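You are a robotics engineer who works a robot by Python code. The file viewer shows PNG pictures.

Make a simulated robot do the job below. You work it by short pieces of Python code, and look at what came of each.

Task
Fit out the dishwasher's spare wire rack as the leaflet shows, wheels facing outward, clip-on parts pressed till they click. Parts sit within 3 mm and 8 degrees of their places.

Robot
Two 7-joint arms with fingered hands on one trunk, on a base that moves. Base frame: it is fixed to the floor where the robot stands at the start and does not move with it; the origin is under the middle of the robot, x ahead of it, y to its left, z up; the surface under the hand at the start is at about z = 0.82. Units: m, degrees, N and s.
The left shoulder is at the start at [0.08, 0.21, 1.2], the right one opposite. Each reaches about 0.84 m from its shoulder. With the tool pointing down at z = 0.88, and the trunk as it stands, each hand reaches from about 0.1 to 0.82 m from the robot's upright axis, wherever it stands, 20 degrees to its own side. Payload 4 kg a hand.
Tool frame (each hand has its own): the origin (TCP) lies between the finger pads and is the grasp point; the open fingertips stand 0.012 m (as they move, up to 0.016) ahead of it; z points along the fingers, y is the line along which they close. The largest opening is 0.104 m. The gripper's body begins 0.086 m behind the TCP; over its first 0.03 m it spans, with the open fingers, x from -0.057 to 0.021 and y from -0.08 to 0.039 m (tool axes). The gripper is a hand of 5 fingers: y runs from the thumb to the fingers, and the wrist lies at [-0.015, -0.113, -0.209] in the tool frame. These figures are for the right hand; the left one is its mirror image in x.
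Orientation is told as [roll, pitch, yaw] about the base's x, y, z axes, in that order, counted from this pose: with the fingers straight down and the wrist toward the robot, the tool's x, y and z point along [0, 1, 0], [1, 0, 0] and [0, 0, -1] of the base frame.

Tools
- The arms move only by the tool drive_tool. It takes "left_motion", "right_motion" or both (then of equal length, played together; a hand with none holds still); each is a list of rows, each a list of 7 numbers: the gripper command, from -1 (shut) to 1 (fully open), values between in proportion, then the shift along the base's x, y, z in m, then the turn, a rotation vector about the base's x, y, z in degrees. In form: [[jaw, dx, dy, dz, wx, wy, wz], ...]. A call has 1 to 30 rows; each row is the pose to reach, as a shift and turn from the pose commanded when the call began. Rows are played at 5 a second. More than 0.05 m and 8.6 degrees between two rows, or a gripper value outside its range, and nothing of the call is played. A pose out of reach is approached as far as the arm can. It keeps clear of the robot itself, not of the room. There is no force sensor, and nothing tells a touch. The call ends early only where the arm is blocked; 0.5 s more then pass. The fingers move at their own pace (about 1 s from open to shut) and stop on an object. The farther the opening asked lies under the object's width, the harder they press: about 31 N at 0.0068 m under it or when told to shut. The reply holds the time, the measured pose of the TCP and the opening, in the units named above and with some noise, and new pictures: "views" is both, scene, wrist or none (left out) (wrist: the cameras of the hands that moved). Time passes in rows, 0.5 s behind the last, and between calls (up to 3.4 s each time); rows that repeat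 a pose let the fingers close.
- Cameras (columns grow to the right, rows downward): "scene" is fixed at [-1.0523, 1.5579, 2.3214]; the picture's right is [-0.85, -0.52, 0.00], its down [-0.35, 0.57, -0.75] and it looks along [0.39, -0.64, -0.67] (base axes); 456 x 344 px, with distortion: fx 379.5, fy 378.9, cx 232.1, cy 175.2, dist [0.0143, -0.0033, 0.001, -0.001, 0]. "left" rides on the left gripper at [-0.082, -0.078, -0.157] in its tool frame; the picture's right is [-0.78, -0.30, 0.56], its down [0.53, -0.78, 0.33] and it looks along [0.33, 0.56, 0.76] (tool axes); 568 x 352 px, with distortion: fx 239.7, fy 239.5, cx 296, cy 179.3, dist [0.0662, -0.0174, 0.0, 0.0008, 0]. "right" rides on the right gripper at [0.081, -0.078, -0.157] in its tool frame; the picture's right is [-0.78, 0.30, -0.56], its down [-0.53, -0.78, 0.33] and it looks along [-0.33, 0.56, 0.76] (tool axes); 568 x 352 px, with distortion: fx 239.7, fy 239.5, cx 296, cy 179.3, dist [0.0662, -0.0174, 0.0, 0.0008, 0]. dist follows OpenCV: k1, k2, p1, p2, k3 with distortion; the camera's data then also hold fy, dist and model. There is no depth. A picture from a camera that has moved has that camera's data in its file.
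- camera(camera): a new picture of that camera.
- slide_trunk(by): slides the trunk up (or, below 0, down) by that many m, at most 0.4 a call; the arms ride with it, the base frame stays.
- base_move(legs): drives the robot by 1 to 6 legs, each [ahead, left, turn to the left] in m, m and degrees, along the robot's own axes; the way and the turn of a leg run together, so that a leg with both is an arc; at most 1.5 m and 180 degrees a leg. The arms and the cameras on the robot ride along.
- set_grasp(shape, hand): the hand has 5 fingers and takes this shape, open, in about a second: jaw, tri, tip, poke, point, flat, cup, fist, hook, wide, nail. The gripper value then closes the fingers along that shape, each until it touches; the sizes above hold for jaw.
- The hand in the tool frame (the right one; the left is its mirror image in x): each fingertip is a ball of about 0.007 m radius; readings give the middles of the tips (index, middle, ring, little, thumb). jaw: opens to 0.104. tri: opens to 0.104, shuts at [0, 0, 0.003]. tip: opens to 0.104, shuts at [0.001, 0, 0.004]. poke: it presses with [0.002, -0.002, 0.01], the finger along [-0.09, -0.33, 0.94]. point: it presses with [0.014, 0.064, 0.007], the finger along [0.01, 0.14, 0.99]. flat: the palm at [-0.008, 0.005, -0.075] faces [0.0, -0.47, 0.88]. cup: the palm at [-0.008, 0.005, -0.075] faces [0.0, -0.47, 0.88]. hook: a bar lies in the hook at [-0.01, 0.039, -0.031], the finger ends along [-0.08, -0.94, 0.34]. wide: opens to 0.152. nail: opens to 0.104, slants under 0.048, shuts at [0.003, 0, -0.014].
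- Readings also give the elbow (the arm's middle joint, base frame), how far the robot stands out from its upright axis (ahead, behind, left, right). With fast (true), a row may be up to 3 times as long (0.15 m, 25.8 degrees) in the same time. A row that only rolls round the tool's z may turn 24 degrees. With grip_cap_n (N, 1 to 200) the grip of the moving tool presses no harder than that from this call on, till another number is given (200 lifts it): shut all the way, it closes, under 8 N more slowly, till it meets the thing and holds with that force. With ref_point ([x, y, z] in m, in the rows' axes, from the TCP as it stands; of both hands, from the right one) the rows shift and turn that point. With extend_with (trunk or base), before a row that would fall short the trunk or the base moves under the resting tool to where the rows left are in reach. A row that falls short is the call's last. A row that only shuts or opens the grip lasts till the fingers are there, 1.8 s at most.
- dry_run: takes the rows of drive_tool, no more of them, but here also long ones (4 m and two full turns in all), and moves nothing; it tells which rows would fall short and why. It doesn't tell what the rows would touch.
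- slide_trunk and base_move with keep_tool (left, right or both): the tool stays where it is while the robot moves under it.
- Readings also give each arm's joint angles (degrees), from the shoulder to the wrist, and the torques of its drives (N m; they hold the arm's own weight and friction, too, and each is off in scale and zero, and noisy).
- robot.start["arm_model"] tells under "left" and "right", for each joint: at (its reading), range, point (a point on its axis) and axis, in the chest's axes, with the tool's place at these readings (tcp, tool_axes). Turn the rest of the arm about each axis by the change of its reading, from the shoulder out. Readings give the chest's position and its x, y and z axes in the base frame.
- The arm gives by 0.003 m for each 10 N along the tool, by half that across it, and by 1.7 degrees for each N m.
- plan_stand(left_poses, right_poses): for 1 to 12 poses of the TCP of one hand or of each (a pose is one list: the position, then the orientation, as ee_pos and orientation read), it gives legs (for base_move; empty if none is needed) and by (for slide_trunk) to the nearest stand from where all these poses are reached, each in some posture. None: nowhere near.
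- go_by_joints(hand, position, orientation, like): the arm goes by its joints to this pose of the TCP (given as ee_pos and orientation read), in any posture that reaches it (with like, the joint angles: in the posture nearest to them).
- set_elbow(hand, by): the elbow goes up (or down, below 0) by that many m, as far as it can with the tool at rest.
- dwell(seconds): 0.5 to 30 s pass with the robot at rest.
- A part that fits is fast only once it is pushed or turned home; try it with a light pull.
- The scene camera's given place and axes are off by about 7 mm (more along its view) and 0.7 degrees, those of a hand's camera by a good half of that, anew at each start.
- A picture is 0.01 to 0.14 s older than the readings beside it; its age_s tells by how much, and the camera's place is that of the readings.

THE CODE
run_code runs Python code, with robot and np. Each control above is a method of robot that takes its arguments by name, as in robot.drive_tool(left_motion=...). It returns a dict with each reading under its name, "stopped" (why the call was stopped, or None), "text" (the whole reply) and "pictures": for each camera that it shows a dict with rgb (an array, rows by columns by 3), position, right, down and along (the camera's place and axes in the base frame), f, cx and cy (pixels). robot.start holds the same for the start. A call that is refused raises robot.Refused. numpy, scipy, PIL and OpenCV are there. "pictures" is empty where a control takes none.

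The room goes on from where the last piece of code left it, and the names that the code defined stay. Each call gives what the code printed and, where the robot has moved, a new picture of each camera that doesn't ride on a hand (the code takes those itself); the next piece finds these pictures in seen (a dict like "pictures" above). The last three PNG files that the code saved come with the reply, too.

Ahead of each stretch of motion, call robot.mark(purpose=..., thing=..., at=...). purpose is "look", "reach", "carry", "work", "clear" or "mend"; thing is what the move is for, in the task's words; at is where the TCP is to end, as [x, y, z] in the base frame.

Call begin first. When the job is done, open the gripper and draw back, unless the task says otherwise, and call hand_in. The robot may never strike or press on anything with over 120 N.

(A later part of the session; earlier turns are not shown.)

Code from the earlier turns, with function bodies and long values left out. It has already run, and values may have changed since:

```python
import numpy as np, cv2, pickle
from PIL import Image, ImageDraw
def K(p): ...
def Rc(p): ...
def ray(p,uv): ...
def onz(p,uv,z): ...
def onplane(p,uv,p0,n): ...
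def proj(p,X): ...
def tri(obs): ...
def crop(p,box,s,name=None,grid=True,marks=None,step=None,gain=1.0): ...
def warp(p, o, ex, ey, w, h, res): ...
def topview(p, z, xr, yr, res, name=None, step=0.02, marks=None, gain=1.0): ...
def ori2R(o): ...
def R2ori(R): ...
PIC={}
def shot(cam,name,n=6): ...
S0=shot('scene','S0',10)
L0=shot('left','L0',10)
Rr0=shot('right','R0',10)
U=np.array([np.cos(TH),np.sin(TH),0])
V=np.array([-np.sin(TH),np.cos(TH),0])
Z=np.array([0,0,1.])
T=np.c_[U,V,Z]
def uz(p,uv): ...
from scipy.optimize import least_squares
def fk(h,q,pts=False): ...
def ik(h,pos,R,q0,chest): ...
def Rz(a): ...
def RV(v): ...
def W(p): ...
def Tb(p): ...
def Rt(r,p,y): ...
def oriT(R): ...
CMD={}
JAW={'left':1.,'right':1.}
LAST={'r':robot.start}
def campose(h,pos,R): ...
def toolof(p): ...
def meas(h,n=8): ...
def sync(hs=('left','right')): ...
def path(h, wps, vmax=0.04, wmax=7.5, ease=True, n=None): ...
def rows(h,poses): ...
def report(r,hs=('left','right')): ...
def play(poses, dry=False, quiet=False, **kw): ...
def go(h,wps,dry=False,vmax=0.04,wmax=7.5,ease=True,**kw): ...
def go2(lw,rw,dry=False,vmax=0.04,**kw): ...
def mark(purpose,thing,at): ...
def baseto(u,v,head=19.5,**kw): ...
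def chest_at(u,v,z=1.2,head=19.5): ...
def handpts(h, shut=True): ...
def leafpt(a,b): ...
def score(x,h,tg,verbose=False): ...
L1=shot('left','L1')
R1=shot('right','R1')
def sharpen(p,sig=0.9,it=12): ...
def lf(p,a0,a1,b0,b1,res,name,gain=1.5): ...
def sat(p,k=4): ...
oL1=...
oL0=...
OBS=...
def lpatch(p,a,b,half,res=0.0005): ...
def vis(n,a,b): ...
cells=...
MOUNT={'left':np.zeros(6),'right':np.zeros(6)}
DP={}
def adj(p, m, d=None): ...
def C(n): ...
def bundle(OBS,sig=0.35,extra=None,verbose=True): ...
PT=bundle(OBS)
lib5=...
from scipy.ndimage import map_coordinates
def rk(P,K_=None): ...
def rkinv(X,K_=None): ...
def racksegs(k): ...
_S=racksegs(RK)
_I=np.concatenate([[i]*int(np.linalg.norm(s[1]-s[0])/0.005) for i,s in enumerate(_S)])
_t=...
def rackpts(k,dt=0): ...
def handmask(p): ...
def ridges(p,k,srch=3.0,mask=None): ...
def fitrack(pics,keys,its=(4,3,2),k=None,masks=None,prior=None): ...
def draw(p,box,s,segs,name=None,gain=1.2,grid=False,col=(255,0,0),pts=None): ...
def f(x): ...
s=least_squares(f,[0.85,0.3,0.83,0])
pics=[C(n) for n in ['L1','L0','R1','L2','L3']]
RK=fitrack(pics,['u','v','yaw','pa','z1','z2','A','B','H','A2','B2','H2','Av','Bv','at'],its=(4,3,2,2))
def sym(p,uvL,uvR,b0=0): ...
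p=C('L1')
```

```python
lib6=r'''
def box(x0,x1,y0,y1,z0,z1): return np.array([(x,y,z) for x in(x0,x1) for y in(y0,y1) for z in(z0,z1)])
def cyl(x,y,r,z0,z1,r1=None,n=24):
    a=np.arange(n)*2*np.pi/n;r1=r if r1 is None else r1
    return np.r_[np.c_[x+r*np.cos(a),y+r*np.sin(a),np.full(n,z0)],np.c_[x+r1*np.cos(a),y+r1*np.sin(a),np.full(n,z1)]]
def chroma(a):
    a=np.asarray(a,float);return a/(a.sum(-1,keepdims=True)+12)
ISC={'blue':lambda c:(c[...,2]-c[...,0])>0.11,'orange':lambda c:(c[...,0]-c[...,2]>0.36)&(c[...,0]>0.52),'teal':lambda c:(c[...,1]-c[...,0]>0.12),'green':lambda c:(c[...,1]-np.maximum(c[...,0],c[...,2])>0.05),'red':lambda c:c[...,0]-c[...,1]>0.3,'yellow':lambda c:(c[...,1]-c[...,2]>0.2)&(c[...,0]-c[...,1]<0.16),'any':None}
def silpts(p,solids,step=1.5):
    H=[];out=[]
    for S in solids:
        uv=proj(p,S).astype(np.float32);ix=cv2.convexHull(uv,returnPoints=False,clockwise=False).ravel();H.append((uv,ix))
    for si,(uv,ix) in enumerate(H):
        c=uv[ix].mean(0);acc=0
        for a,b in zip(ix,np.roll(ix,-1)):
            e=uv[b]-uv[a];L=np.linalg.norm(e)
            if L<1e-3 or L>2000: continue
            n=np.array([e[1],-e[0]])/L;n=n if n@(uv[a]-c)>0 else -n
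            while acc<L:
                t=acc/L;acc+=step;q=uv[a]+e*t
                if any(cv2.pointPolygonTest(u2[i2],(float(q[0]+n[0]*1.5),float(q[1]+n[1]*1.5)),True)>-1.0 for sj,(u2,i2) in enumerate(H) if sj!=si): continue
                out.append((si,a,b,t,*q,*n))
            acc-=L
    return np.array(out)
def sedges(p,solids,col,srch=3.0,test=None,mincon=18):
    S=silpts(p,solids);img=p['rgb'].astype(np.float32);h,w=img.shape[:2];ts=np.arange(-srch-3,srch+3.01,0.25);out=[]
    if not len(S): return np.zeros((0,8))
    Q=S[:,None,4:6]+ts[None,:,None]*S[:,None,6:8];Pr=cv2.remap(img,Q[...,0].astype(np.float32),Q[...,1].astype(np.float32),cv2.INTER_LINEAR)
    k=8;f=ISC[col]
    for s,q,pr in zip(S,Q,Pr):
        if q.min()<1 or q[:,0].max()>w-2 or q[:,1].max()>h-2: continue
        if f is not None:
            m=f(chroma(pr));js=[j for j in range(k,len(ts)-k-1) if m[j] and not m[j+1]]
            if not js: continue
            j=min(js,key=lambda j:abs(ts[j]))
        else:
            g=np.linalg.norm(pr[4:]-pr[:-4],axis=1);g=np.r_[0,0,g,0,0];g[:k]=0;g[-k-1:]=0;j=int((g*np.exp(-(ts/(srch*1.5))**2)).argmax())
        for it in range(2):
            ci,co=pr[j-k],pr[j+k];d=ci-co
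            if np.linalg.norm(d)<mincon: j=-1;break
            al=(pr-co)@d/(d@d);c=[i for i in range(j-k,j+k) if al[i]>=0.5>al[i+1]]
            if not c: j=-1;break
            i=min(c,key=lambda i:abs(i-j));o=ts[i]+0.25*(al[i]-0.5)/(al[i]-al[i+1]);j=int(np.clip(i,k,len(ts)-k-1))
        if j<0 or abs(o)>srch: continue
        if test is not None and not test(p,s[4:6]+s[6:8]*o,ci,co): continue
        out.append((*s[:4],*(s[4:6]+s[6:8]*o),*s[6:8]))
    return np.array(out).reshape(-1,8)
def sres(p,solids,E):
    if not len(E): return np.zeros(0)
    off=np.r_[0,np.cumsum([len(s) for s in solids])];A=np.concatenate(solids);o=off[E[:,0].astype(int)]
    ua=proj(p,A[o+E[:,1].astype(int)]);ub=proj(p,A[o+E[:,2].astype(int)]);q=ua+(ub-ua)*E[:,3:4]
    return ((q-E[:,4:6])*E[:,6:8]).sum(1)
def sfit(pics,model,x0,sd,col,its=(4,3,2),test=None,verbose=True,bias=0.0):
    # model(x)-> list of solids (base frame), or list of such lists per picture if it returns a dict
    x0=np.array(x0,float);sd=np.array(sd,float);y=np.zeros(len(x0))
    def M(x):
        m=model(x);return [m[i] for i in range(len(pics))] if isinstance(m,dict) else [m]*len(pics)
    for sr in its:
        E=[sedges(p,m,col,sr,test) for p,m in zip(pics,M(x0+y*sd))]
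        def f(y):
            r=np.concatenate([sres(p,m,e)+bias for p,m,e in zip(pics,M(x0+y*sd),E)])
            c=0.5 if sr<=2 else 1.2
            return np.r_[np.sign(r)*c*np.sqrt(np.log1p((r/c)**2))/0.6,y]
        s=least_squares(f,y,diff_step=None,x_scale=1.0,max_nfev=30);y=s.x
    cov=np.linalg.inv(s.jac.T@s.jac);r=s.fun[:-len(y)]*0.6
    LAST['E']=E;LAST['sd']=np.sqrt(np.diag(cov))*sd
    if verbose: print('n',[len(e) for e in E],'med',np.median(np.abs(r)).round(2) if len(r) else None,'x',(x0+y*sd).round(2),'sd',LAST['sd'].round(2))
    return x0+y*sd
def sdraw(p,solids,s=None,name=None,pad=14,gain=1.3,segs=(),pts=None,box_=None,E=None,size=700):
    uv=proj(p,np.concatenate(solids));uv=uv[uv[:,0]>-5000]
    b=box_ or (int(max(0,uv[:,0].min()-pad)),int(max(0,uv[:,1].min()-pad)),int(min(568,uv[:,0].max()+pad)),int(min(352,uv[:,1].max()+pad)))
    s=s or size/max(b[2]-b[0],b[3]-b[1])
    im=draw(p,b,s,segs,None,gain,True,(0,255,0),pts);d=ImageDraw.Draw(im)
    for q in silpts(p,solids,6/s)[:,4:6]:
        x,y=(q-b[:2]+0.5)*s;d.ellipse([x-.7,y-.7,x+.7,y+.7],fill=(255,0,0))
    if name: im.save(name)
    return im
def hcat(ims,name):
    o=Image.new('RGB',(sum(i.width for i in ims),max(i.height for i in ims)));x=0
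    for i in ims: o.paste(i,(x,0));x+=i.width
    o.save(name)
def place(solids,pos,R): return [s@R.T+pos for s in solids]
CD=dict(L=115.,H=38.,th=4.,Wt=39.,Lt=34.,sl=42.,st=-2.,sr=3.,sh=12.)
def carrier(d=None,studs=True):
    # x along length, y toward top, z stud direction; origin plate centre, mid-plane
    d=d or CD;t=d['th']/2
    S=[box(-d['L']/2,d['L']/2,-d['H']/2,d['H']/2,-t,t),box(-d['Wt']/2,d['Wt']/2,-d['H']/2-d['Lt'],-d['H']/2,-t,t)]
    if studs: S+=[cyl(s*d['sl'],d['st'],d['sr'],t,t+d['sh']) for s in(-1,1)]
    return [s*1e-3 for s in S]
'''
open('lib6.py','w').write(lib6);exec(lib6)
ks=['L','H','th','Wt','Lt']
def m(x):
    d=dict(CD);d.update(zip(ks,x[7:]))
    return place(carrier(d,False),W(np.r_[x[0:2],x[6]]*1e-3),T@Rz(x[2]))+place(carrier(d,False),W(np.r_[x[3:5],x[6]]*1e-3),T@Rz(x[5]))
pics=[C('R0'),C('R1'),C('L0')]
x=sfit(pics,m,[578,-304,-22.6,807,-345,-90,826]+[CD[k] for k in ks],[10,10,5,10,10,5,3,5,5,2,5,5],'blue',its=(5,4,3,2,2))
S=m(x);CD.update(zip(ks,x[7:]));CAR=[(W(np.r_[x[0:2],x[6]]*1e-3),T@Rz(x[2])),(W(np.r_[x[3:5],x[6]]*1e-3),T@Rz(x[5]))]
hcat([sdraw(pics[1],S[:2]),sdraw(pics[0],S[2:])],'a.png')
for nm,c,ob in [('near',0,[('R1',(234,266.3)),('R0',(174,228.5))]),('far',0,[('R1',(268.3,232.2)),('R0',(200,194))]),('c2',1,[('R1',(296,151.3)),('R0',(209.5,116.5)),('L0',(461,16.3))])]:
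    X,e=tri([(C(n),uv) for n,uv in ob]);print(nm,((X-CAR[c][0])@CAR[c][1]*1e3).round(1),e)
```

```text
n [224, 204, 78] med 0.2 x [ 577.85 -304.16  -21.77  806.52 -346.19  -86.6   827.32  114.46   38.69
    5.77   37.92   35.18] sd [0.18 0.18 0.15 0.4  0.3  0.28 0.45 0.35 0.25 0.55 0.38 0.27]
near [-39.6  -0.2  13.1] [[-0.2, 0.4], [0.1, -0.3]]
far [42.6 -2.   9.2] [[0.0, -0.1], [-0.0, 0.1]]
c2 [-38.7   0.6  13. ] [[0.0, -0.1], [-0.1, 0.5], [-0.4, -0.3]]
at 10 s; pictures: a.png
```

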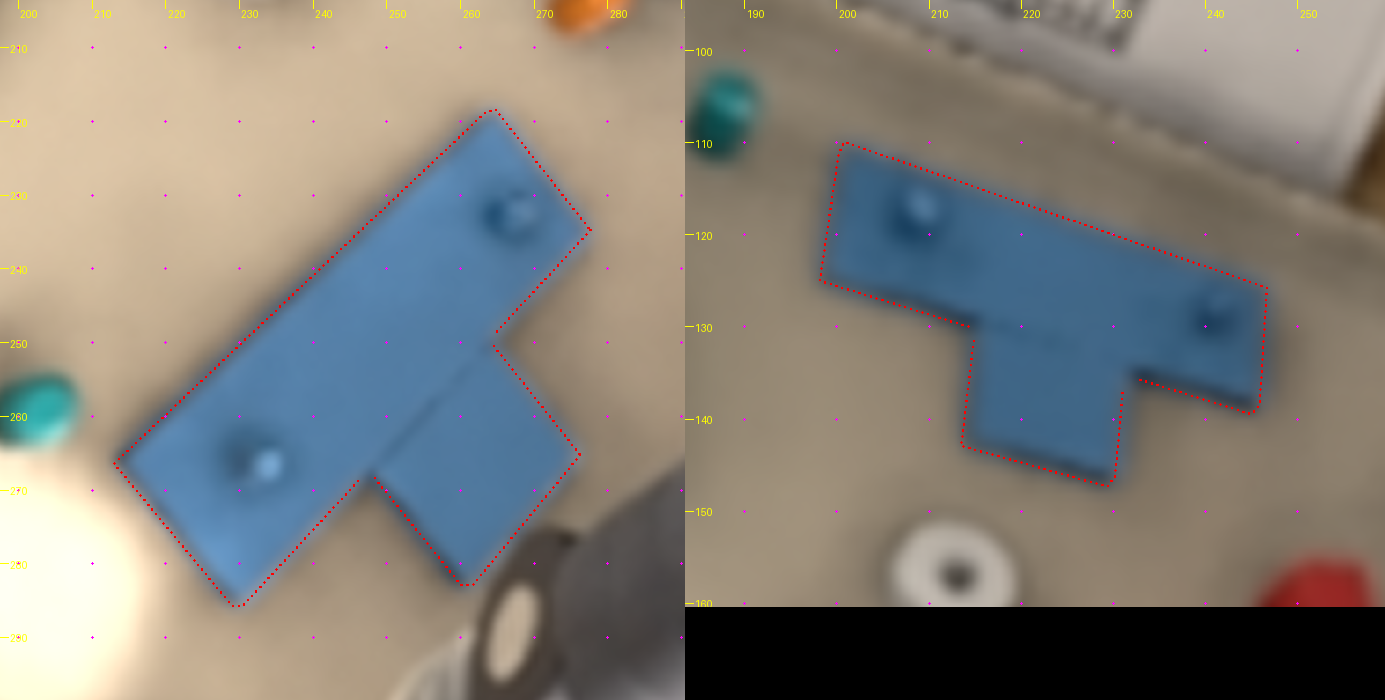

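```python
def gw(w): return float(np.clip(w/0.104*2-1,-1,1))
CD.update(sl=40.,st=0.,sh=12.)
cp,cR=CAR[0];g=cp+cR@np.array([0,-0.028,0]);Rg=Rt(0,0,-21.8)
mark('reach','wheel carrier',g)
r=robot.set_grasp(shape='nail',hand='right');JAW['right']=1.;print(r['right_fingertips'],r['right_grip_width'])
rw=[(g+Z*0.05,Rg,gw(0.048))]
lw=[(W([0.76,0.02,1.03]),Rt(-20,-12,-15),-0.9),(W([0.66,0.12,1.04]),Rt(0,0,-50),-0.9)]
go2(lw,rw,dry=True)
r=go2(lw,rw);print(r['right_fingertips'])
R2=shot('right','R2');L4=shot('left','L4')
crop(R2,(0,0,568,352),2.4,'a.png',grid=False);crop(L4,(0,0,568,352),2,'b.png',grid=False)
```

```text
[[-0.0001, 0.0577, 0.0016], [-0.0085, -0.0043, -0.0437], [-0.0254, -0.0069, -0.0522], [-0.0363, -0.0087, -0.0554], [-0.0002, -0.0594, 0.0017]] 0.0978
every row is in reach
left fingertips at the last pose, as now bent (base frame): [[0.586, 0.323, 1.038], [0.595, 0.338, 1.038], [0.604, 0.351, 1.042], [0.612, 0.363, 1.054], [0.572, 0.338, 1.039]]
right fingertips at the last pose, as now bent (base frame): [[0.703, -0.126, 0.875], [0.641, -0.132, 0.922], [0.637, -0.148, 0.929], [0.635, -0.16, 0.935], [0.585, -0.121, 0.875]]
t 14.4 stopped None base [0.1409, 0.0499, 19.9] chest [0.1403, 0.0529, 1.1981]
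  left uvz [0.6591 0.1221 1.0409] ori [  0.   -0.1 -49.8] err [-0.9  2.1  0.9] [-0.1 -0.1  0.2] w 0.0054 elb [0.428 0.393 1.074] 
    q [38.0, 67.5, -54.2, 95.8, 70.7, -88.3, -5.9] tq [-2.13, 13.98, 4.71, 0.7, -0.04, 0.7, 0.05]
  right uvz [ 0.5671 -0.3324  0.8762] ori [ -0.3  -0.2 -21.7] err [-0.4 -2.2 -1.1] [-0.4 -0.1  0.1] w 0.0481 elb [ 0.41  -0.006  1.073] 
    q [-43.1, 64.5, 104.6, 119.0, -28.5, -71.1, -62.4] tq [0.66, 9.72, -5.99, 2.06, 0.64, 0.16, 0.17]
[[0.001, 0.0317, -0.015], [-0.009, -0.0042, -0.0466], [-0.0248, -0.0065, -0.0549], [-0.036, -0.0084, -0.0619], [0.0009, -0.0323, -0.0142]]
at 14 s; pictures: scene, a.png, b.png
```

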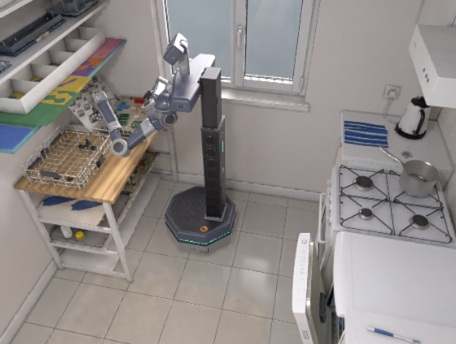

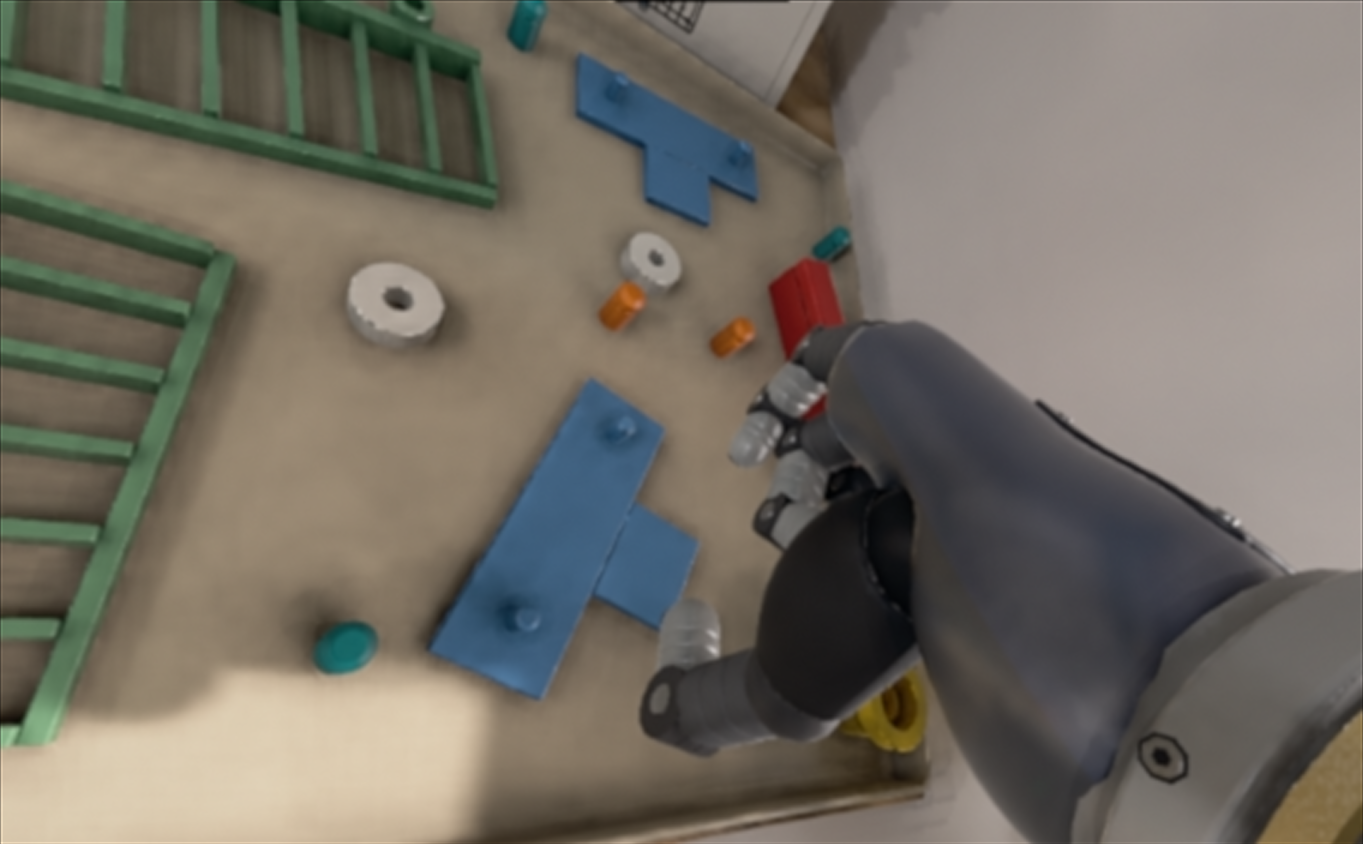

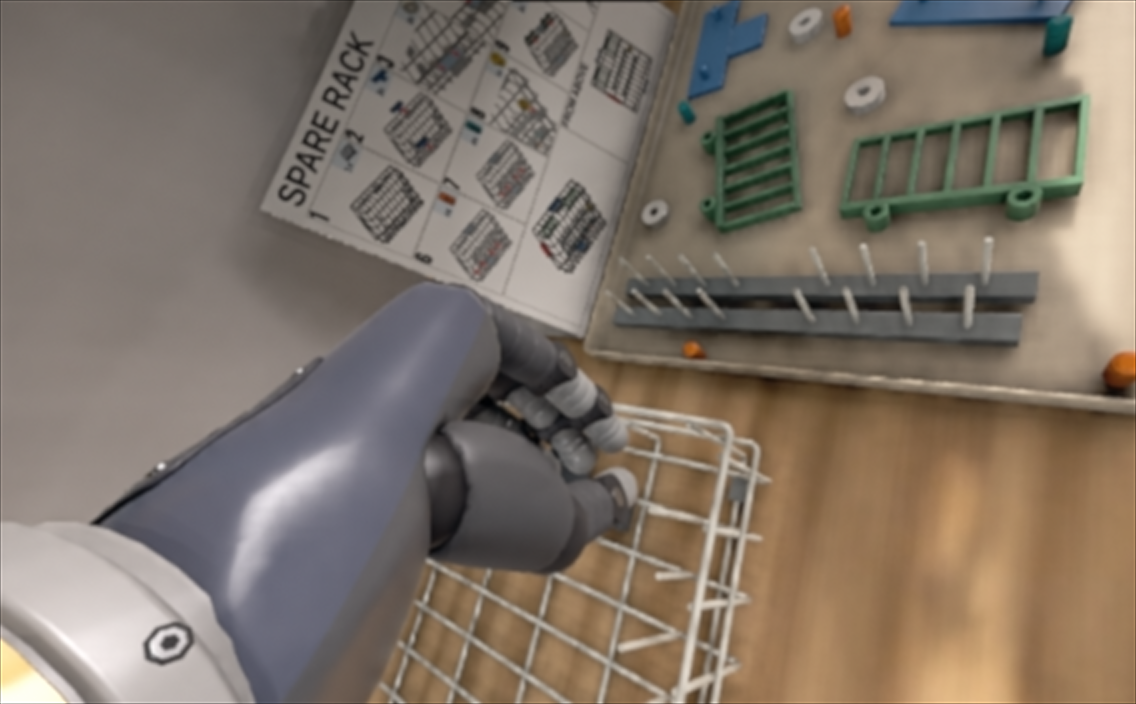

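```python
lib7=r'''
def hole(p,X,rad=0.0058,n=None):
    n=Z if n is None else n;ex=np.cross(n,U if abs(n@U)<0.8 else V);ex/=np.linalg.norm(ex);ey=np.cross(n,ex);X=np.array(X)
    for it in range(4):
        uv=proj(p,X)
        if not(6<uv[0]<561 and 6<uv[1]<345): return None
        h=rad*1.3;g=warp(p,X-ex*h-ey*h,ex,ey,2*h,2*h,h/30).astype(float).mean(2);yy,xx=np.mgrid[:g.shape[0],:g.shape[1]];xx=(xx+.5)*h/30-h;yy=(yy+.5)*h/30-h
        r=np.hypot(xx,yy);hi=np.median(g[(r>rad*0.9)&(r<rad*1.15)]);lo=np.percentile(g[r<rad],5)
        if hi-lo<15: return None
        w=np.clip((hi-g)/(hi-lo)*2.5-0.5,0,1)*(r<rad);X=X+ex*(w*xx).sum()/w.sum()+ey*(w*yy).sum()/w.sum()
    return tuple(proj(p,X))
from scipy.sparse import lil_matrix
class BA:
    def __init__(s): s.P={};s.B=[]
    def add(s,n,x,sd,x0=None):
        if n not in s.P: s.P[n]=[np.array(x,float),np.broadcast_to(np.array(sd,float),np.shape(x)).copy(),np.array(x if x0 is None else x0,float)]
    def cam(s,n):
        h=PIC[n]['cam'];s.add('m'+h,MOUNT[h],[2.5]*3+[0.3]*3,np.zeros(6));s.add('d'+n,DP.get(n,np.zeros(6)),[0.7]*3+[0.07]*3,np.zeros(6));return ['m'+h,'d'+n]
    def block(s,pic,names,f): s.B.append((s.cam(pic)+names,lambda m,d,*a,pic=pic,f=f:f(adj(PIC[pic],m,d),*a)))
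    def free(s,names,f): s.B.append((names,f))
    def solve(s,it=5,c=2.0):
        off={};o=0
        for n,v in s.P.items(): off[n]=o;o+=len(v[0])
        for k in range(it):
            H=np.zeros((o,o));g=np.zeros(o);s.res=[]
            for n,(x,sd,x0) in s.P.items():
                i=np.arange(off[n],off[n]+len(x));H[i,i]+=1/sd**2;g[i]+=(x-x0)/sd**2
            for names,f in s.B:
                a=[s.P[n][0] for n in names];r=f(*a);s.res.append(r)
                if not len(r): continue
                J=[];ix=[]
                for j,n in enumerate(names):
                    for q in range(len(a[j])):
                        b=list(a);b[j]=a[j].copy();b[j][q]+=0.01;J.append((f(*b)-r)/0.01);ix.append(off[n]+q)
                J=np.array(J).T;w=1/(1+(r/c)**2);H[np.ix_(ix,ix)]+=J.T@(J*w[:,None]);g[ix]+=J.T@(r*w)
            dx=-np.linalg.solve(H,g)
            for n,v in s.P.items(): v[0]=v[0]+dx[off[n]:off[n]+len(v[0])]
        sd=np.sqrt(np.diag(np.linalg.inv(H)));s.sd={n:sd[off[n]:off[n]+len(v[0])] for n,v in s.P.items()}
        for n,v in s.P.items():
            if n in('mleft','mright'): MOUNT[n[1:]]=v[0]
            elif n[0]=='d' and n[1:] in PIC: DP[n[1:]]=v[0]
    def show(s,*ns):
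        for n in ns: print(n,s.P[n][0].round(2),'+-',s.sd[n].round(2))
RKEYS=['z','pa','pb','z2','A','B','H','A2','B2','H2','Av','Bv','at']
RPOSE={'r0':None};RPICS={};SIL=[]
def rdict(pose,shape):
    k=dict(RK);k.update(u=pose[0]*1e-3,v=pose[1]*1e-3,yaw=pose[2]);k.update(zip(RKEYS,shape*1e-3));return k
def rshape(): return np.array([RK[k]*1e3 for k in RKEYS])
RSH0=None
def calib(it=4,verbose=True,sr=2.0):
    global RK,RSH0
    b=BA()
    for k,o in OBS.items():
        if len(o)<2: continue
        b.add('X'+k,tri([(C(n),uv) for n,uv in o.items()])[0]*1e3,100)
        for n,uv in o.items(): b.block(n,['X'+k],lambda p,X,uv=uv:(proj(p,X*1e-3)-uv)/0.35)
    if RSH0 is None: RSH0=rshape();RSH0[1:3]=75,40
    b.add('rs',rshape(),[4,0.3,0.1]+[2]*10,RSH0)
    for n,(rp,mask) in RPICS.items():
        b.add(rp,RPOSE[rp],[20,20,3]);r=ridges(C(n),rdict(RPOSE[rp],rshape()),sr,mask);ii=r[:,0].astype(int);sg=0.3*max(1,np.sqrt(len(r)/60))
        b.block(n,[rp,'rs'],lambda p,po,sh,r=r,ii=ii,sg=sg:((proj(p,rackpts(rdict(po,sh))[ii])-r[:,1:3])*r[:,3:5]).sum(1)/sg)
    for name,pics,model,col in SIL:
        b.add(name,SILX[name][0],SILX[name][1])
        for n in pics:
            E=sedges(C(n),model(SILX[name][0]),col,sr);sg=0.35*max(1,np.sqrt(len(E)/25))
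            b.block(n,[name],lambda p,x,E=E,sg=sg,model=model:sres(p,model(x),E)/sg)
    b.solve(it)
    for rp in RPOSE:
        if rp in b.P: RPOSE[rp]=b.P[rp][0]
    for name in SILX: SILX[name][0]=b.P[name][0]
    RK=rdict(RPOSE[list(RPOSE)[-1]],b.P['rs'][0])
    PT.update({k[1:]:v[0]*1e-3 for k,v in b.P.items() if k[0]=='X'})
    if verbose: b.show('mleft','mright','rs',list(RPOSE)[-1]);print('pose noise',{n[1:]:float(np.abs(v[0]/v[1]).max().round(1)) for n,v in b.P.items() if n[0]=='d'})
    return b
SILX={}
'''
open('lib7.py','w').write(lib7);exec(lib7)
for k in list(OBS):
    if k[0] in 'gc': del OBS[k]
for k in ['w1','w2','w3','sA1','sA2','sB1','sB2']:
    for n in ['L0','R0','R1','R2','L4']:
        if n=='R2' and k not in('w2','w3'): continue
        uv=hole(C(n),PT[k],0.0062 if k[0]=='w' else 0.0052)
        if uv is not None: OBS[k][n]=uv;print(k,n,(np.array(uv)-proj(C(n),PT[k])).round(1),end='; ')
# leaflet in L4
for i,(a,b) in enumerate(cells):
    if f'lf{i}' in OBS and vis('L4',a,b):
        n0=list(OBS[f'lf{i}'])[0];t=cv2.GaussianBlur(lpatch(PIC[n0],a,b,0.022),(0,0),2.5);g_=lpatch(PIC['L4'],a,b,0.034)
        m=cv2.matchTemplate(g_,t,cv2.TM_CCOEFF_NORMED);_,mx,_,(x,y)=cv2.minMaxLoc(m)
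        if mx<0.8 or min(x,y)<1 or max(x,y)>m.shape[0]-2: continue
        dx=(m[y,x-1]-m[y,x+1])/2/(m[y,x-1]-2*m[y,x]+m[y,x+1]);dy=(m[y-1,x]-m[y+1,x])/2/(m[y-1,x]-2*m[y,x]+m[y+1,x]);c=(m.shape[0]-1)/2
        OBS[f'lf{i}']['L4']=tuple(proj(PIC['L4'],leafpt(a+(x+dx-c)*0.0005,b-(y+dy-c)*0.0005)))
RPOSE['r0']=np.array([RK['u']*1e3,RK['v']*1e3,RK['yaw']])
for n in ['L0','L1','L2','L4','R1']: RPICS[n]=('r0',None)
def mcar(x):
    d=dict(CD);d.update(zip(['L','H','th','Wt','Lt'],x[7:]))
    return place(carrier(d,False),W(np.r_[x[0:2],x[6]]*1e-3),T@Rz(x[2]))+place(carrier(d,False),W(np.r_[x[3:5],x[6]]*1e-3),T@Rz(x[5]))
SIL.append(('car',['R0','R1','R2','L0','L4'],mcar,'blue'));SILX['car']=[np.array([577.85,-304.16,-21.77,806.52,-346.19,-86.6,827.32,114.46,38.69,5.77,37.92,35.18]),[10,10,5,10,10,5,5,5,5,2,5,5]]
print()
b=calib(sr=3.5,verbose=False);b=calib();b.show('car')
for k in ['w1','w2','w3','sA1','sA2','sB1','sB2','tA1','tA8','tB1','tB8']: print(k,(Tb(PT[k])*1e3).round(1))
sdraw(C('R2'),mcar(SILX['car'][0])[:2],name='a.png',pad=40,size=1000)
```

```text
w1 L0 [-0.3 -0.3]; w1 R0 [-0.1  0.1]; w1 R1 [-0.1  0.2]; w1 L4 [-0.8  0.9]; w2 L0 [-0.3 -0.2]; w2 R0 [0.  0.3]; w2 R1 [0.1 0.3]; w2 R2 [-0.9  0.3]; w2 L4 [-1.   1.6]; w3 L0 [-0.3 -0.1]; w3 R0 [0.1 0.1]; w3 R1 [-0.   0.1]; w3 R2 [-1.   0.1]; w3 L4 [-0.9  1.5]; sA1 L0 [ 0.3 -0.5]; sA1 R0 [-0.1  0.1]; sA1 R1 [0.3 0.3]; sA1 L4 [-0.4  0.4]; sA2 L0 [ 0.3 -0.1]; sA2 R0 [-0.1  0.3]; sA2 R1 [-0.2  0.4]; sA2 L4 [-0.3  1. ]; sB1 L0 [-0.2 -0.1]; sB1 R0 [-0.2  0.1]; sB1 R1 [0.1 0.1]; sB1 L4 [-0.7  1.8]; sB2 L0 [-0.1 -0.4]; sB2 R0 [0.2 0.1]; sB2 R1 [0.7 0.2]; sB2 L4 [-1.2  2.1]; 
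mleft [-4.19 -4.17  4.02 -0.01  0.29 -0.08] +- [0.76 0.81 1.13 0.06 0.07 0.07]
mright [ 0.45  1.53  1.77  0.36  0.23 -0.45] +- [1.1  1.12 1.11 0.1  0.1  0.09]
rs [ 818.41   75.12   39.97    5.33  176.43  218.32  111.8   176.18  218.07
   59.54  173.74  215.22 -128.46] +- [1.3  0.13 0.06 0.4  0.34 0.35 0.37 0.35 0.34 0.29 0.38 0.34 0.64]
r0 [826.26 301.66   1.2 ] +- [0.98 0.82 0.08]
pose noise {'L0': 0.3, 'R0': 1.0, 'R1': 1.1, 'L4': 0.9, 'R2': 0.6, 'L1': 1.5, 'L2': 0.7, 'L3': 0.3}
car [ 581.08 -304.47  -21.91  810.98 -346.51  -86.17  824.61  114.59   38.52
    5.89   37.9    34.82] +- [1.05 0.95 0.15 1.23 0.99 0.25 1.32 0.43 0.25 0.39 0.36 0.25]
w1 [ 821.4 -141.5  833.5]
w2 [ 647.3 -234.1  833.2]
w3 [ 712.5 -333.5  832.8]
sA1 [ 759.4 -138.8  840.3]
sA2 [ 778.4 -216.4  840.6]
sB1 [ 620.1 -114.1  840. ]
sB2 [ 540.6 -115.1  839.7]
tA1 [559.  -27.4 888.7]
tA8 [808.8 -24.9 887.8]
tB1 [554.  -56.6 888.7]
tB8 [803.5 -57.3 887.8]
at 14 s; pictures: a.png
```

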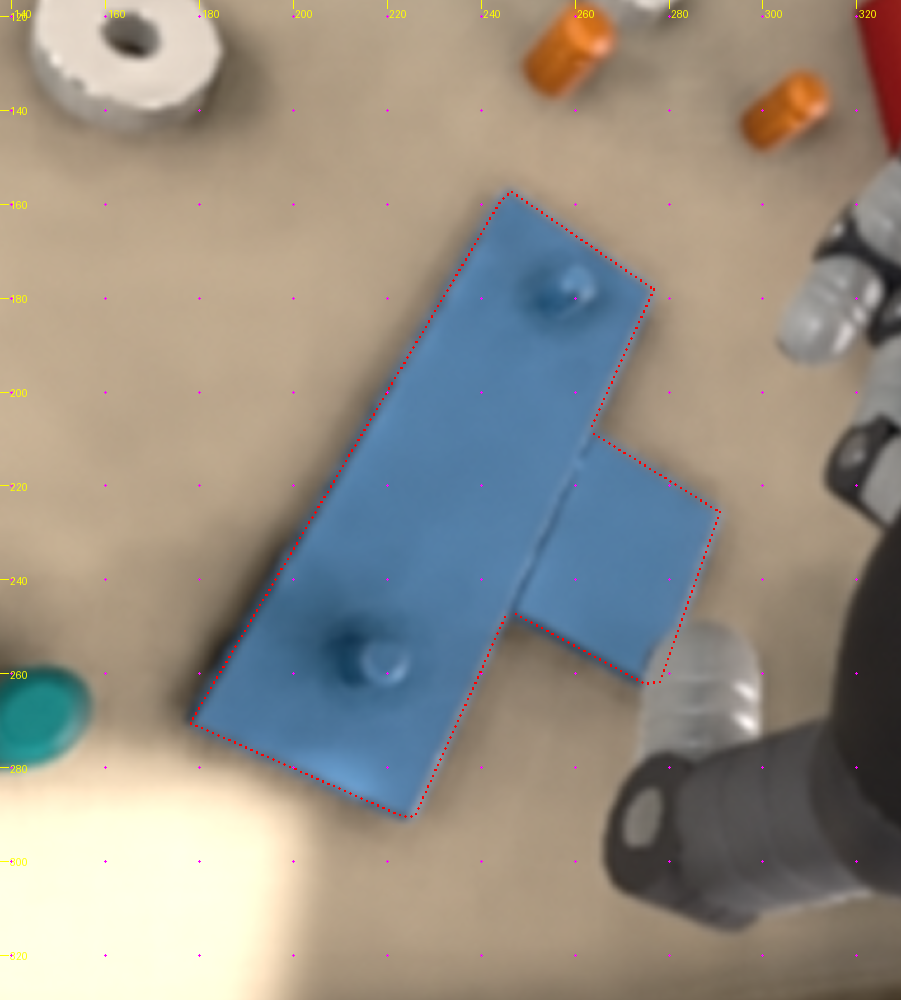

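```python
x=SILX['car'][0];CD.update(zip(['L','H','th','Wt','Lt'],x[7:]))
CAR=[(W(np.r_[x[0:2],x[6]]*1e-3),T@Rz(x[2])),(W(np.r_[x[3:5],x[6]]*1e-3),T@Rz(x[5]))]
cp,cR=CAR[0];Rg=Rt(0,0,-21.9);g=cp+cR@np.array([0,-0.0295,0]);g[2]=0.8135
mark('reach','wheel carrier',g)
r=go('right',[(g,Rg,gw(0.048))],vmax=0.02);print(r['right_fingertips'])
R3=shot('right','R3')
sdraw(C('R3'),mcar(SILX['car'][0])[:2],name='a.png',pad=40,size=900)
```

```text
t 15.7 stopped None base [0.1408, 0.05, 19.9] chest [0.1375, 0.0531, 1.1981]
  right uvz [ 0.569  -0.3353  0.8182] ori [ -0.2  -0.1 -21.9] err [-1.1 -3.4  4.7] [-0.2 -0.  -0. ] w 0.0473 elb [ 0.401 -0.009  1.049] 
    q [-44.3, 58.6, 113.0, 111.8, -19.2, -63.5, -64.1] tq [1.34, 8.13, -3.15, 0.49, -0.23, -0.07, 0.16]
[[0.0007, 0.0312, -0.0138], [-0.009, -0.0042, -0.0466], [-0.0248, -0.0065, -0.0549], [-0.036, -0.0084, -0.0619], [0.0002, -0.0309, -0.0146]]
at 16 s; pictures: scene, a.png
```

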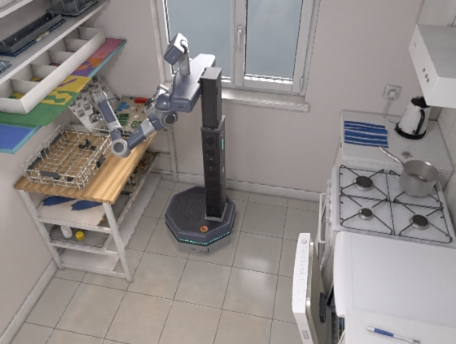

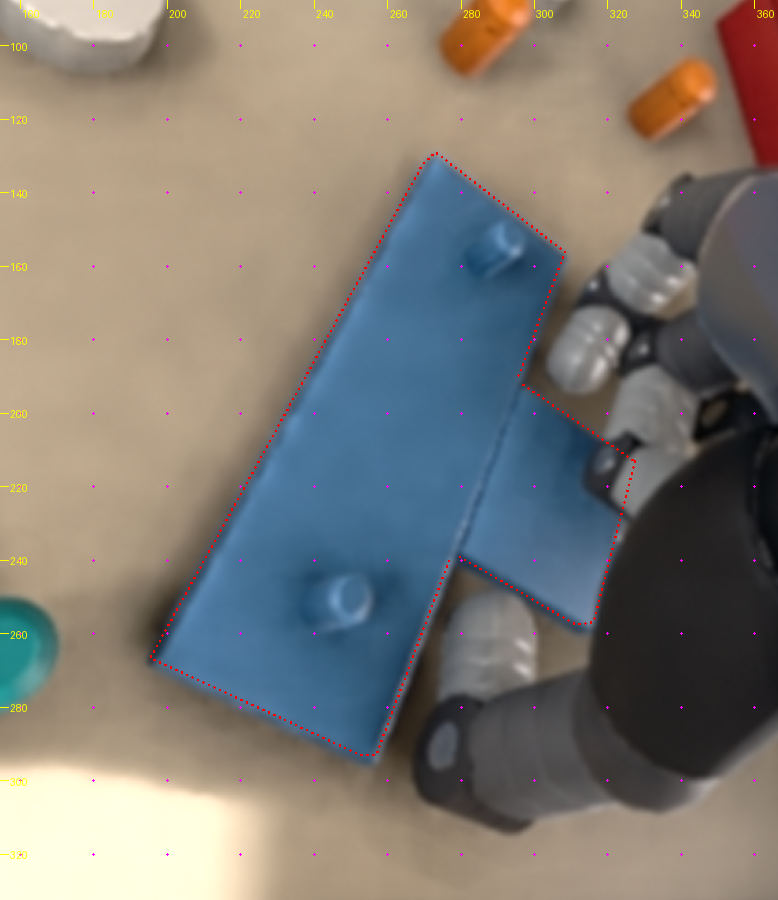

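```python
p0,R_=CMD['right']
r=play({'right':[(p0+Z*0.001,R_,-1)]},grip_cap_n=6);print(r['right_fingertips'])
mark('carry','wheel carrier',rk([-0.184,0,0.09]))
r=play({'right':[(p0+Z*d,R_,-1) for d in (0.008,0.016,0.024,0.034)]});print(r['right_fingertips'])
R4=shot('right','R4')
crop(R4,(150,90,400,340),4,'a.png',gain=1.3)
```

```text
t 16.3 stopped None base [0.1409, 0.0499, 19.9] chest [0.1386, 0.0519, 1.1986]
  right uvz [ 0.5699 -0.3359  0.8173] ori [ -0.2  -0.3 -21.8] err [-0.2 -4.1  2.8] [-0.3 -0.2  0.1] w 0.0402 elb [ 0.401 -0.009  1.049] 
    q [-44.3, 58.6, 113.0, 111.8, -18.9, -63.4, -64.1] tq [0.13, 7.47, -2.43, 1.43, -0.22, -0.21, 0.04]
[[0.0022, 0.0259, -0.014], [-0.009, -0.0042, -0.0466], [-0.0248, -0.0065, -0.0549], [-0.036, -0.0084, -0.0619], [0.0015, -0.0276, -0.0143]]
t 18.1 stopped None base [0.1409, 0.0499, 19.9] chest [0.1398, 0.052, 1.1979]
  right uvz [ 0.5713 -0.3343  0.8452] ori [ -0.3  -0.1 -21.8] err [ 1.2 -2.4 -2.3] [-0.3  0.   0.1] w 0.0349 elb [ 0.408 -0.008  1.062] 
    q [-43.3, 62.0, 109.1, 115.3, -23.9, -67.0, -63.6] tq [0.33, 9.8, -6.06, 2.1, 0.6, 0.23, 0.26]
[[0.0024, 0.0241, -0.0134], [-0.0085, -0.0027, -0.0588], [-0.0255, -0.0049, -0.0647], [-0.0357, -0.0062, -0.0694], [0.0018, -0.0259, -0.0148]]
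at 18 s; pictures: scene, a.png
```

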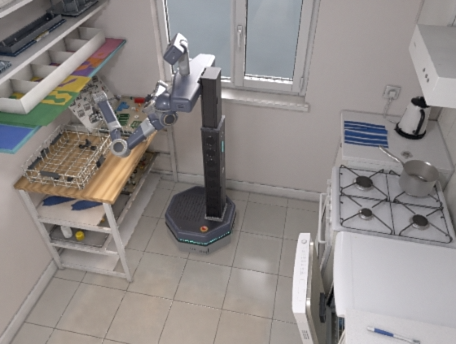

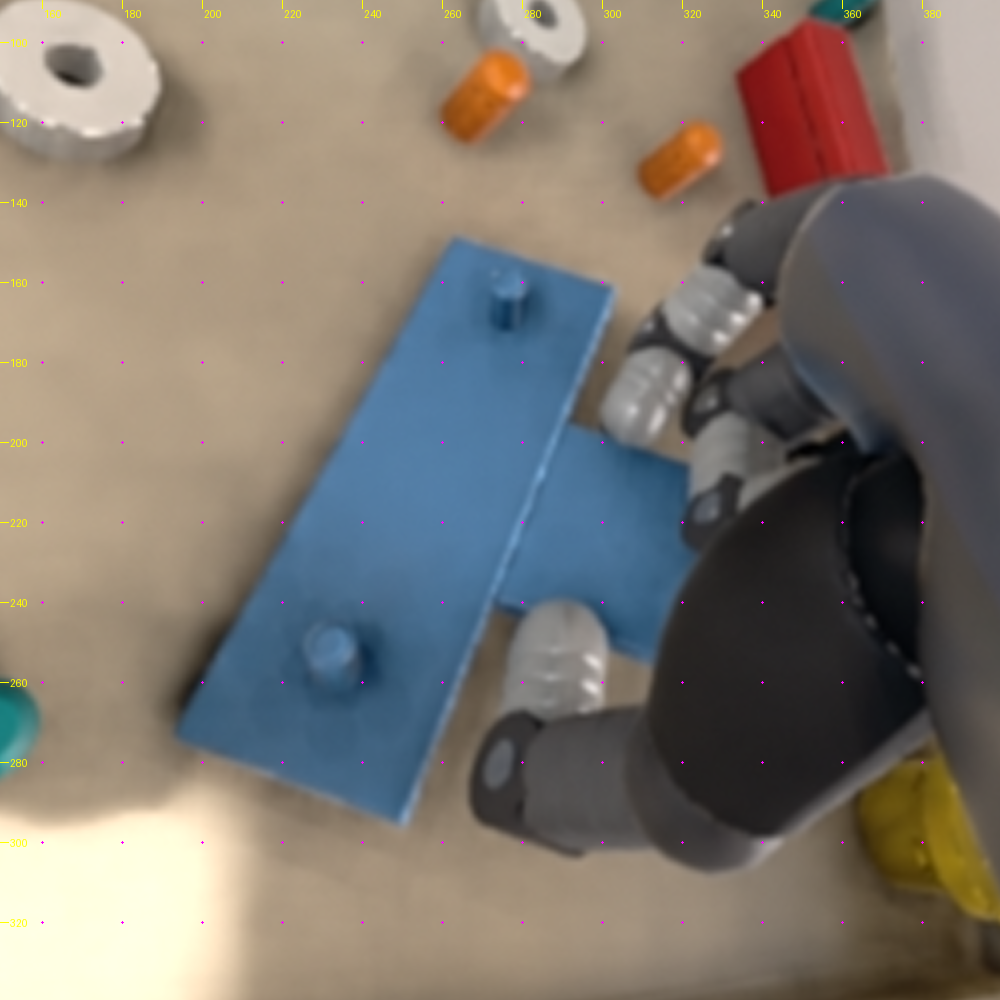

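```python
def tool(n):
    p=PIC[n] if isinstance(n,str) else n
    return toolof(adj(p,np.zeros(6),DP.get(n) if isinstance(n,str) else None))
def pose6(p0,R0_,x): return p0+R0_@(np.array(x[:3])*1e-3),R0_@RV(x[3:6])
cp,cR=CAR[0];tp,tR=tool('R4')
piv=np.array([0,-0.031,0])
def m(x):
    R=cR@RV([0,0,x[5]])@RV([0,x[4],0])@RV([x[3],0,0]);g_=tp+tR@np.array([0.002,-0.001,-0.009])+cR@(x[:3]*1e-3)
    LAST['pose']=(g_-R@piv,R);return place(carrier(None,False),*LAST['pose'])
x=sfit([C('R4')],m,[0,0,0,-35,0,0],[3,4,4,15,5,5],'blue',its=(10,7,5,3,2,2))
S=m(x);print('corner z',[s[:,2].min().round(4) for s in S])
sdraw(C('R4'),place(carrier(),*LAST['pose']),name='a.png',pad=20,size=800)
print('tongue in tool',((S[1]-tp)@tR*1e3).round(1))
```

```text
n [266] med 0.21 x [  1.5   -1.56  -4.97 -32.69  -0.65  -0.68] sd [0.09 0.13 0.27 0.39 0.23 0.11]
corner z [np.float64(0.8201), np.float64(0.8413)]
tongue in tool [[-20.4 -18.8 -13.8]
 [-17.2 -18.8 -18.7]
 [  9.  -18.3   4.9]
 [ 12.2 -18.3  -0.1]
 [-20.8  19.1 -14.1]
 [-17.7  19.1 -19. ]
 [  8.6  19.6   4.6]
 [ 11.7  19.6  -0.3]]
at 18 s; pictures: a.png
```

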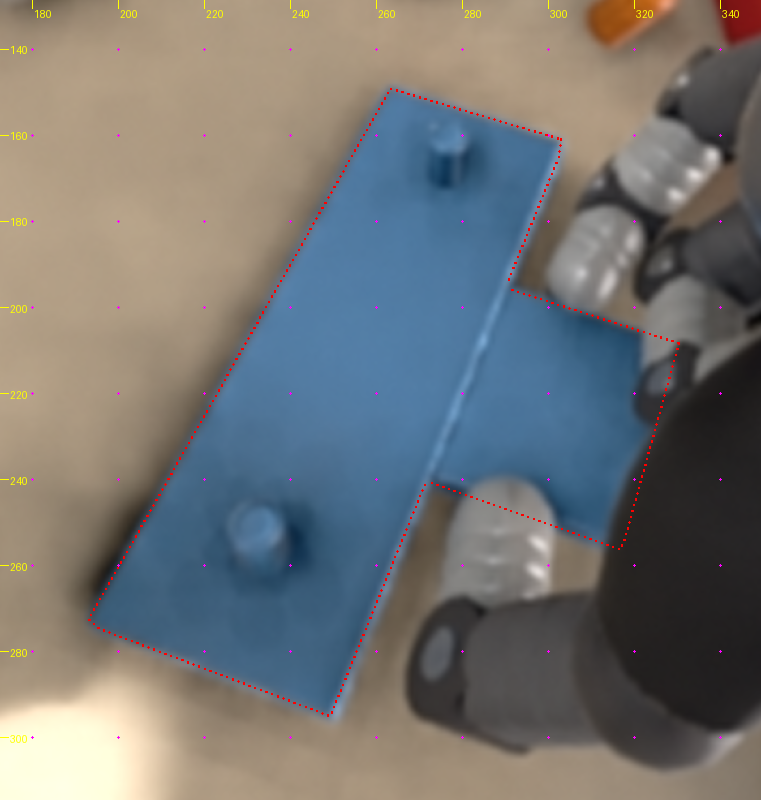

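```python
p0,R_=CMD['right']
mark('mend','wheel carrier',p0-Z*0.025)
pd=p0-Z*0.0245
r=play({'right':[(p0-Z*0.008,R_,-1),(p0-Z*0.017,R_,-1),(pd,R_,-1),(pd,R_,gw(0.048))]},quiet=True)
cp,cR=CAR[0];h=cp+cR@np.array([0,0.007,0]);h[2]=0.875
r=go('right',[(pd+Z*0.025,R_,gw(0.048)),(h,R_,gw(0.06))],vmax=0.025,quiet=True)
r=robot.set_grasp(shape='wide',hand='right');JAW['right']=1.;report(r,['right']);print(r['right_fingertips'])
R5=shot('right','R5')
def fitcar(n,c,its=(6,4,3,2)):
    cp,cR=c
    def m(x):
        LAST['pose']=(cp+W(np.r_[x[:2],x[3]]*1e-3),Rz(x[2])@cR);return place(carrier(None,False),*LAST['pose'])
    x=sfit([C(n)],m,[0,0,0,0],[6,6,5,0.7],'blue',its=its);m(x);return LAST['pose']
CAR[0]=fitcar('R5',CAR[0])
sdraw(C('R5'),place(carrier(),*CAR[0]),name='a.png',pad=90,size=900)
```

```text
t 22.3 stopped None base [0.1409, 0.0499, 19.9] chest [0.1397, 0.0522, 1.1982]
  right uvz [ 0.5825 -0.2993  0.8744] ori [ -0.3  -0.1 -21.8] err [-1.2 -1.3 -0.6] [-0.3  0.   0.1] w 0.1496 elb [0.393 0.018 1.089] 
    q [-49.9, 67.8, 106.2, 118.0, -32.1, -64.6, -57.9] tq [0.56, 9.54, -6.22, 2.09, 0.75, 0.28, 0.19]
[[0.0052, 0.082, -0.0142], [-0.0111, 0.078, -0.0106], [-0.0283, 0.0743, -0.0124], [-0.0462, 0.0694, -0.0285], [-0.0002, -0.0814, -0.0125]]
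n [221] med 0.25 x [0.89 0.41 0.59 0.22] sd [0.07 0.14 0.11 0.25]
at 22 s; pictures: scene, a.png
```

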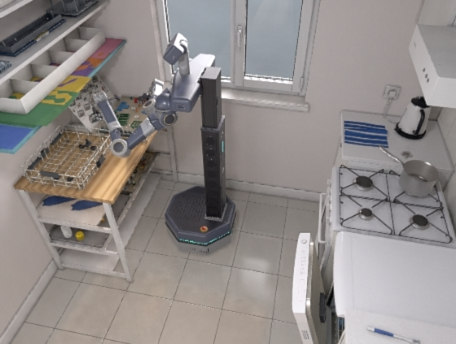

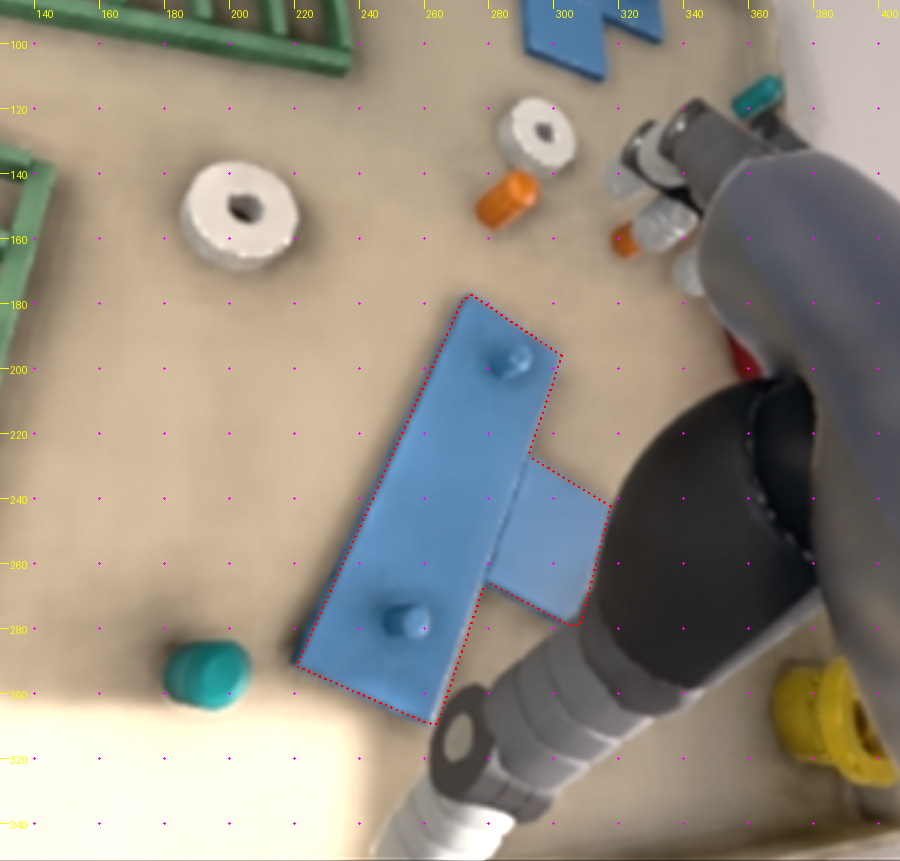

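```python
OPEN={'left':0.104,'right':0.152}
def gw(w,h='right'): return float(np.clip(w/OPEN[h]*2-1,-1,1))
# fold the steady offset between my record of the command and the readings into the record
CMD['right']=(CMD['right'][0]+W([-0.0003,-0.002,-0.001]),RV(W([-0.3,0,0.1]))@CMD['right'][1])
cp,cR=CAR[0];yaw=np.degrees(np.arctan2(Tb(cR[:,0])[1],Tb(cR[:,0])[0]));Rg=Rt(0,0,yaw)
g=cp+cR@np.array([0,0.007,0]);g[2]=0.833
mark('reach','wheel carrier',g)
r=go('right',[(g+Z*0.02,Rg,gw(0.126)),(g,Rg,gw(0.124))],vmax=0.02);print(r['right_fingertips'])
R6=shot('right','R6');sdraw(C('R6'),place(carrier(),*CAR[0]),name='a.png',pad=60,size=900)
```

```text
t 23.6 stopped None base [0.1409, 0.0499, 19.9] chest [0.1397, 0.0522, 1.1984]
  right uvz [ 0.5849 -0.296   0.835 ] ori [  0.2   0.3 -21.3] err [0.4 1.5 2. ] [0.3 0.2 0. ] w 0.1277 elb [0.382 0.018 1.076] 
    q [-50.6, 63.8, 111.7, 113.3, -25.8, -60.3, -58.9] tq [0.51, 9.12, -5.69, 2.73, 0.72, 0.29, 0.17]
[[0.0059, 0.0691, -0.0035], [-0.0106, 0.07, -0.0018], [-0.0266, 0.0703, -0.0059], [-0.0429, 0.0658, -0.0263], [-0.0005, -0.0717, -0.0056]]
at 24 s; pictures: scene, a.png
```

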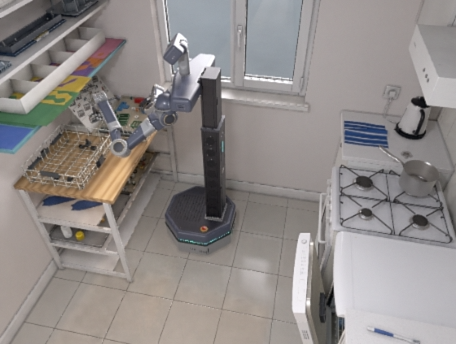

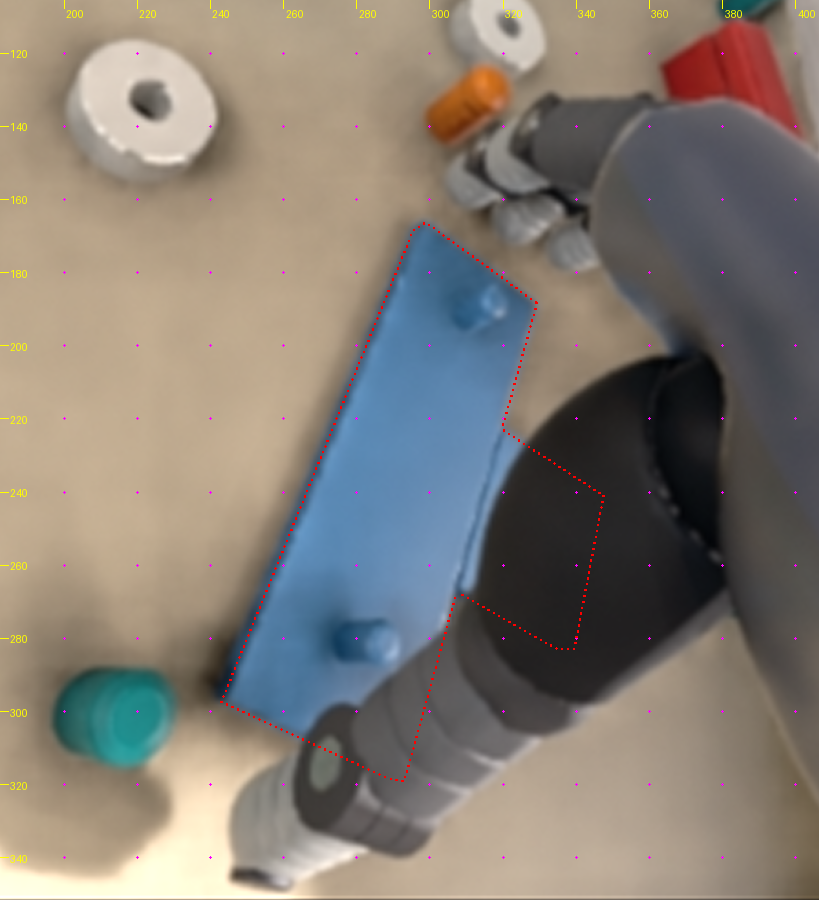

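```python
Rg=Rt(0,-1.0,yaw);g[2]=0.8265;g=g+W([0,-0.001,0])
r=play({'right':[(g,Rg,gw(0.120)),(g,Rg,gw(0.105)),(g,Rg,gw(0.105)),(g,Rg,gw(0.105))]},grip_cap_n=25);print(r['right_fingertips'])
mark('carry','wheel carrier',rk([-0.184,0,0.09]))
r=play({'right':[(g+Z*d,Rg,gw(0.105)) for d in (0.008,0.018,0.032)]});print(r['right_fingertips'])
R7=shot('right','R7')
def inhand(n,solids,rel,sd,col,its=(6,4,3,2,2),verbose=True,others=(),test=None):
    tp,tR=tool(n);p0,R0_=tp+tR@rel[0],tR@rel[1]
    def m(x):
        LAST['pose']=pose6(p0,R0_,x);return place(solids,*LAST['pose'])
    x=sfit([C(k) for k in (n,)+tuple(others)],m,np.zeros(6),sd,col,its=its,verbose=verbose,test=test);m(x);p,R=LAST['pose']
    return (tR.T@(p-tp),tR.T@R)
rel=(Rg.T@(cp-g-Z*0.003),Rg.T@cR)
REL=inhand('R7',carrier(None,False),rel,[3,3,3,8,5,4],'blue');print(REL[0].round(4),REL[1].round(3))
sdraw(C('R7'),place(carrier(),*LAST['pose']),name='a.png',pad=60,size=900)
```

```text
t 25.1 stopped None base [0.1409, 0.0499, 19.9] chest [0.1383, 0.0538, 1.1989]
  right uvz [ 0.5841 -0.2982  0.8323] ori [  0.2  -1.4 -21.3] err [-0.4  0.4  5.8] [ 0.  -0.4  0. ] w 0.1094 elb [0.377 0.014 1.064] 
    q [-51.5, 62.4, 113.0, 113.5, -22.4, -59.4, -59.7] tq [1.12, 8.52, -3.59, 1.2, -0.26, -0.07, 0.14]
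[[0.0053, 0.0616, 0.0008], [-0.0107, 0.0625, 0.0012], [-0.0273, 0.0609, 0.0006], [-0.0438, 0.0551, -0.0177], [-0.0006, -0.0632, -0.0004]]
t 26.2 stopped None base [0.1409, 0.0499, 19.9] chest [0.139, 0.0522, 1.199]
  right uvz [ 0.5847 -0.2976  0.8598] ori [  0.3  -0.9 -21.2] err [0.2 0.9 1.3] [ 0.3 -0.   0.1] w 0.0951 elb [0.386 0.018 1.08 ] 
    q [-50.6, 65.2, 108.7, 116.6, -27.5, -63.1, -58.5] tq [0.61, 10.14, -6.6, 1.82, 0.55, 0.28, 0.21]
[[0.0059, 0.0487, 0.0053], [-0.0115, 0.056, 0.004], [-0.0271, 0.0592, -0.0002], [-0.0434, 0.0566, -0.0193], [0.0003, -0.0488, 0.004]]
n [0] med None x [0. 0. 0. 0. 0. 0.] sd [3. 3. 3. 8. 5. 4.]
[-0.0061 -0.0004  0.0047] [[ 0.     1.     0.   ]
 [ 1.     0.     0.017]
 [ 0.017 -0.    -1.   ]]
at 26 s; pictures: scene, a.png
```

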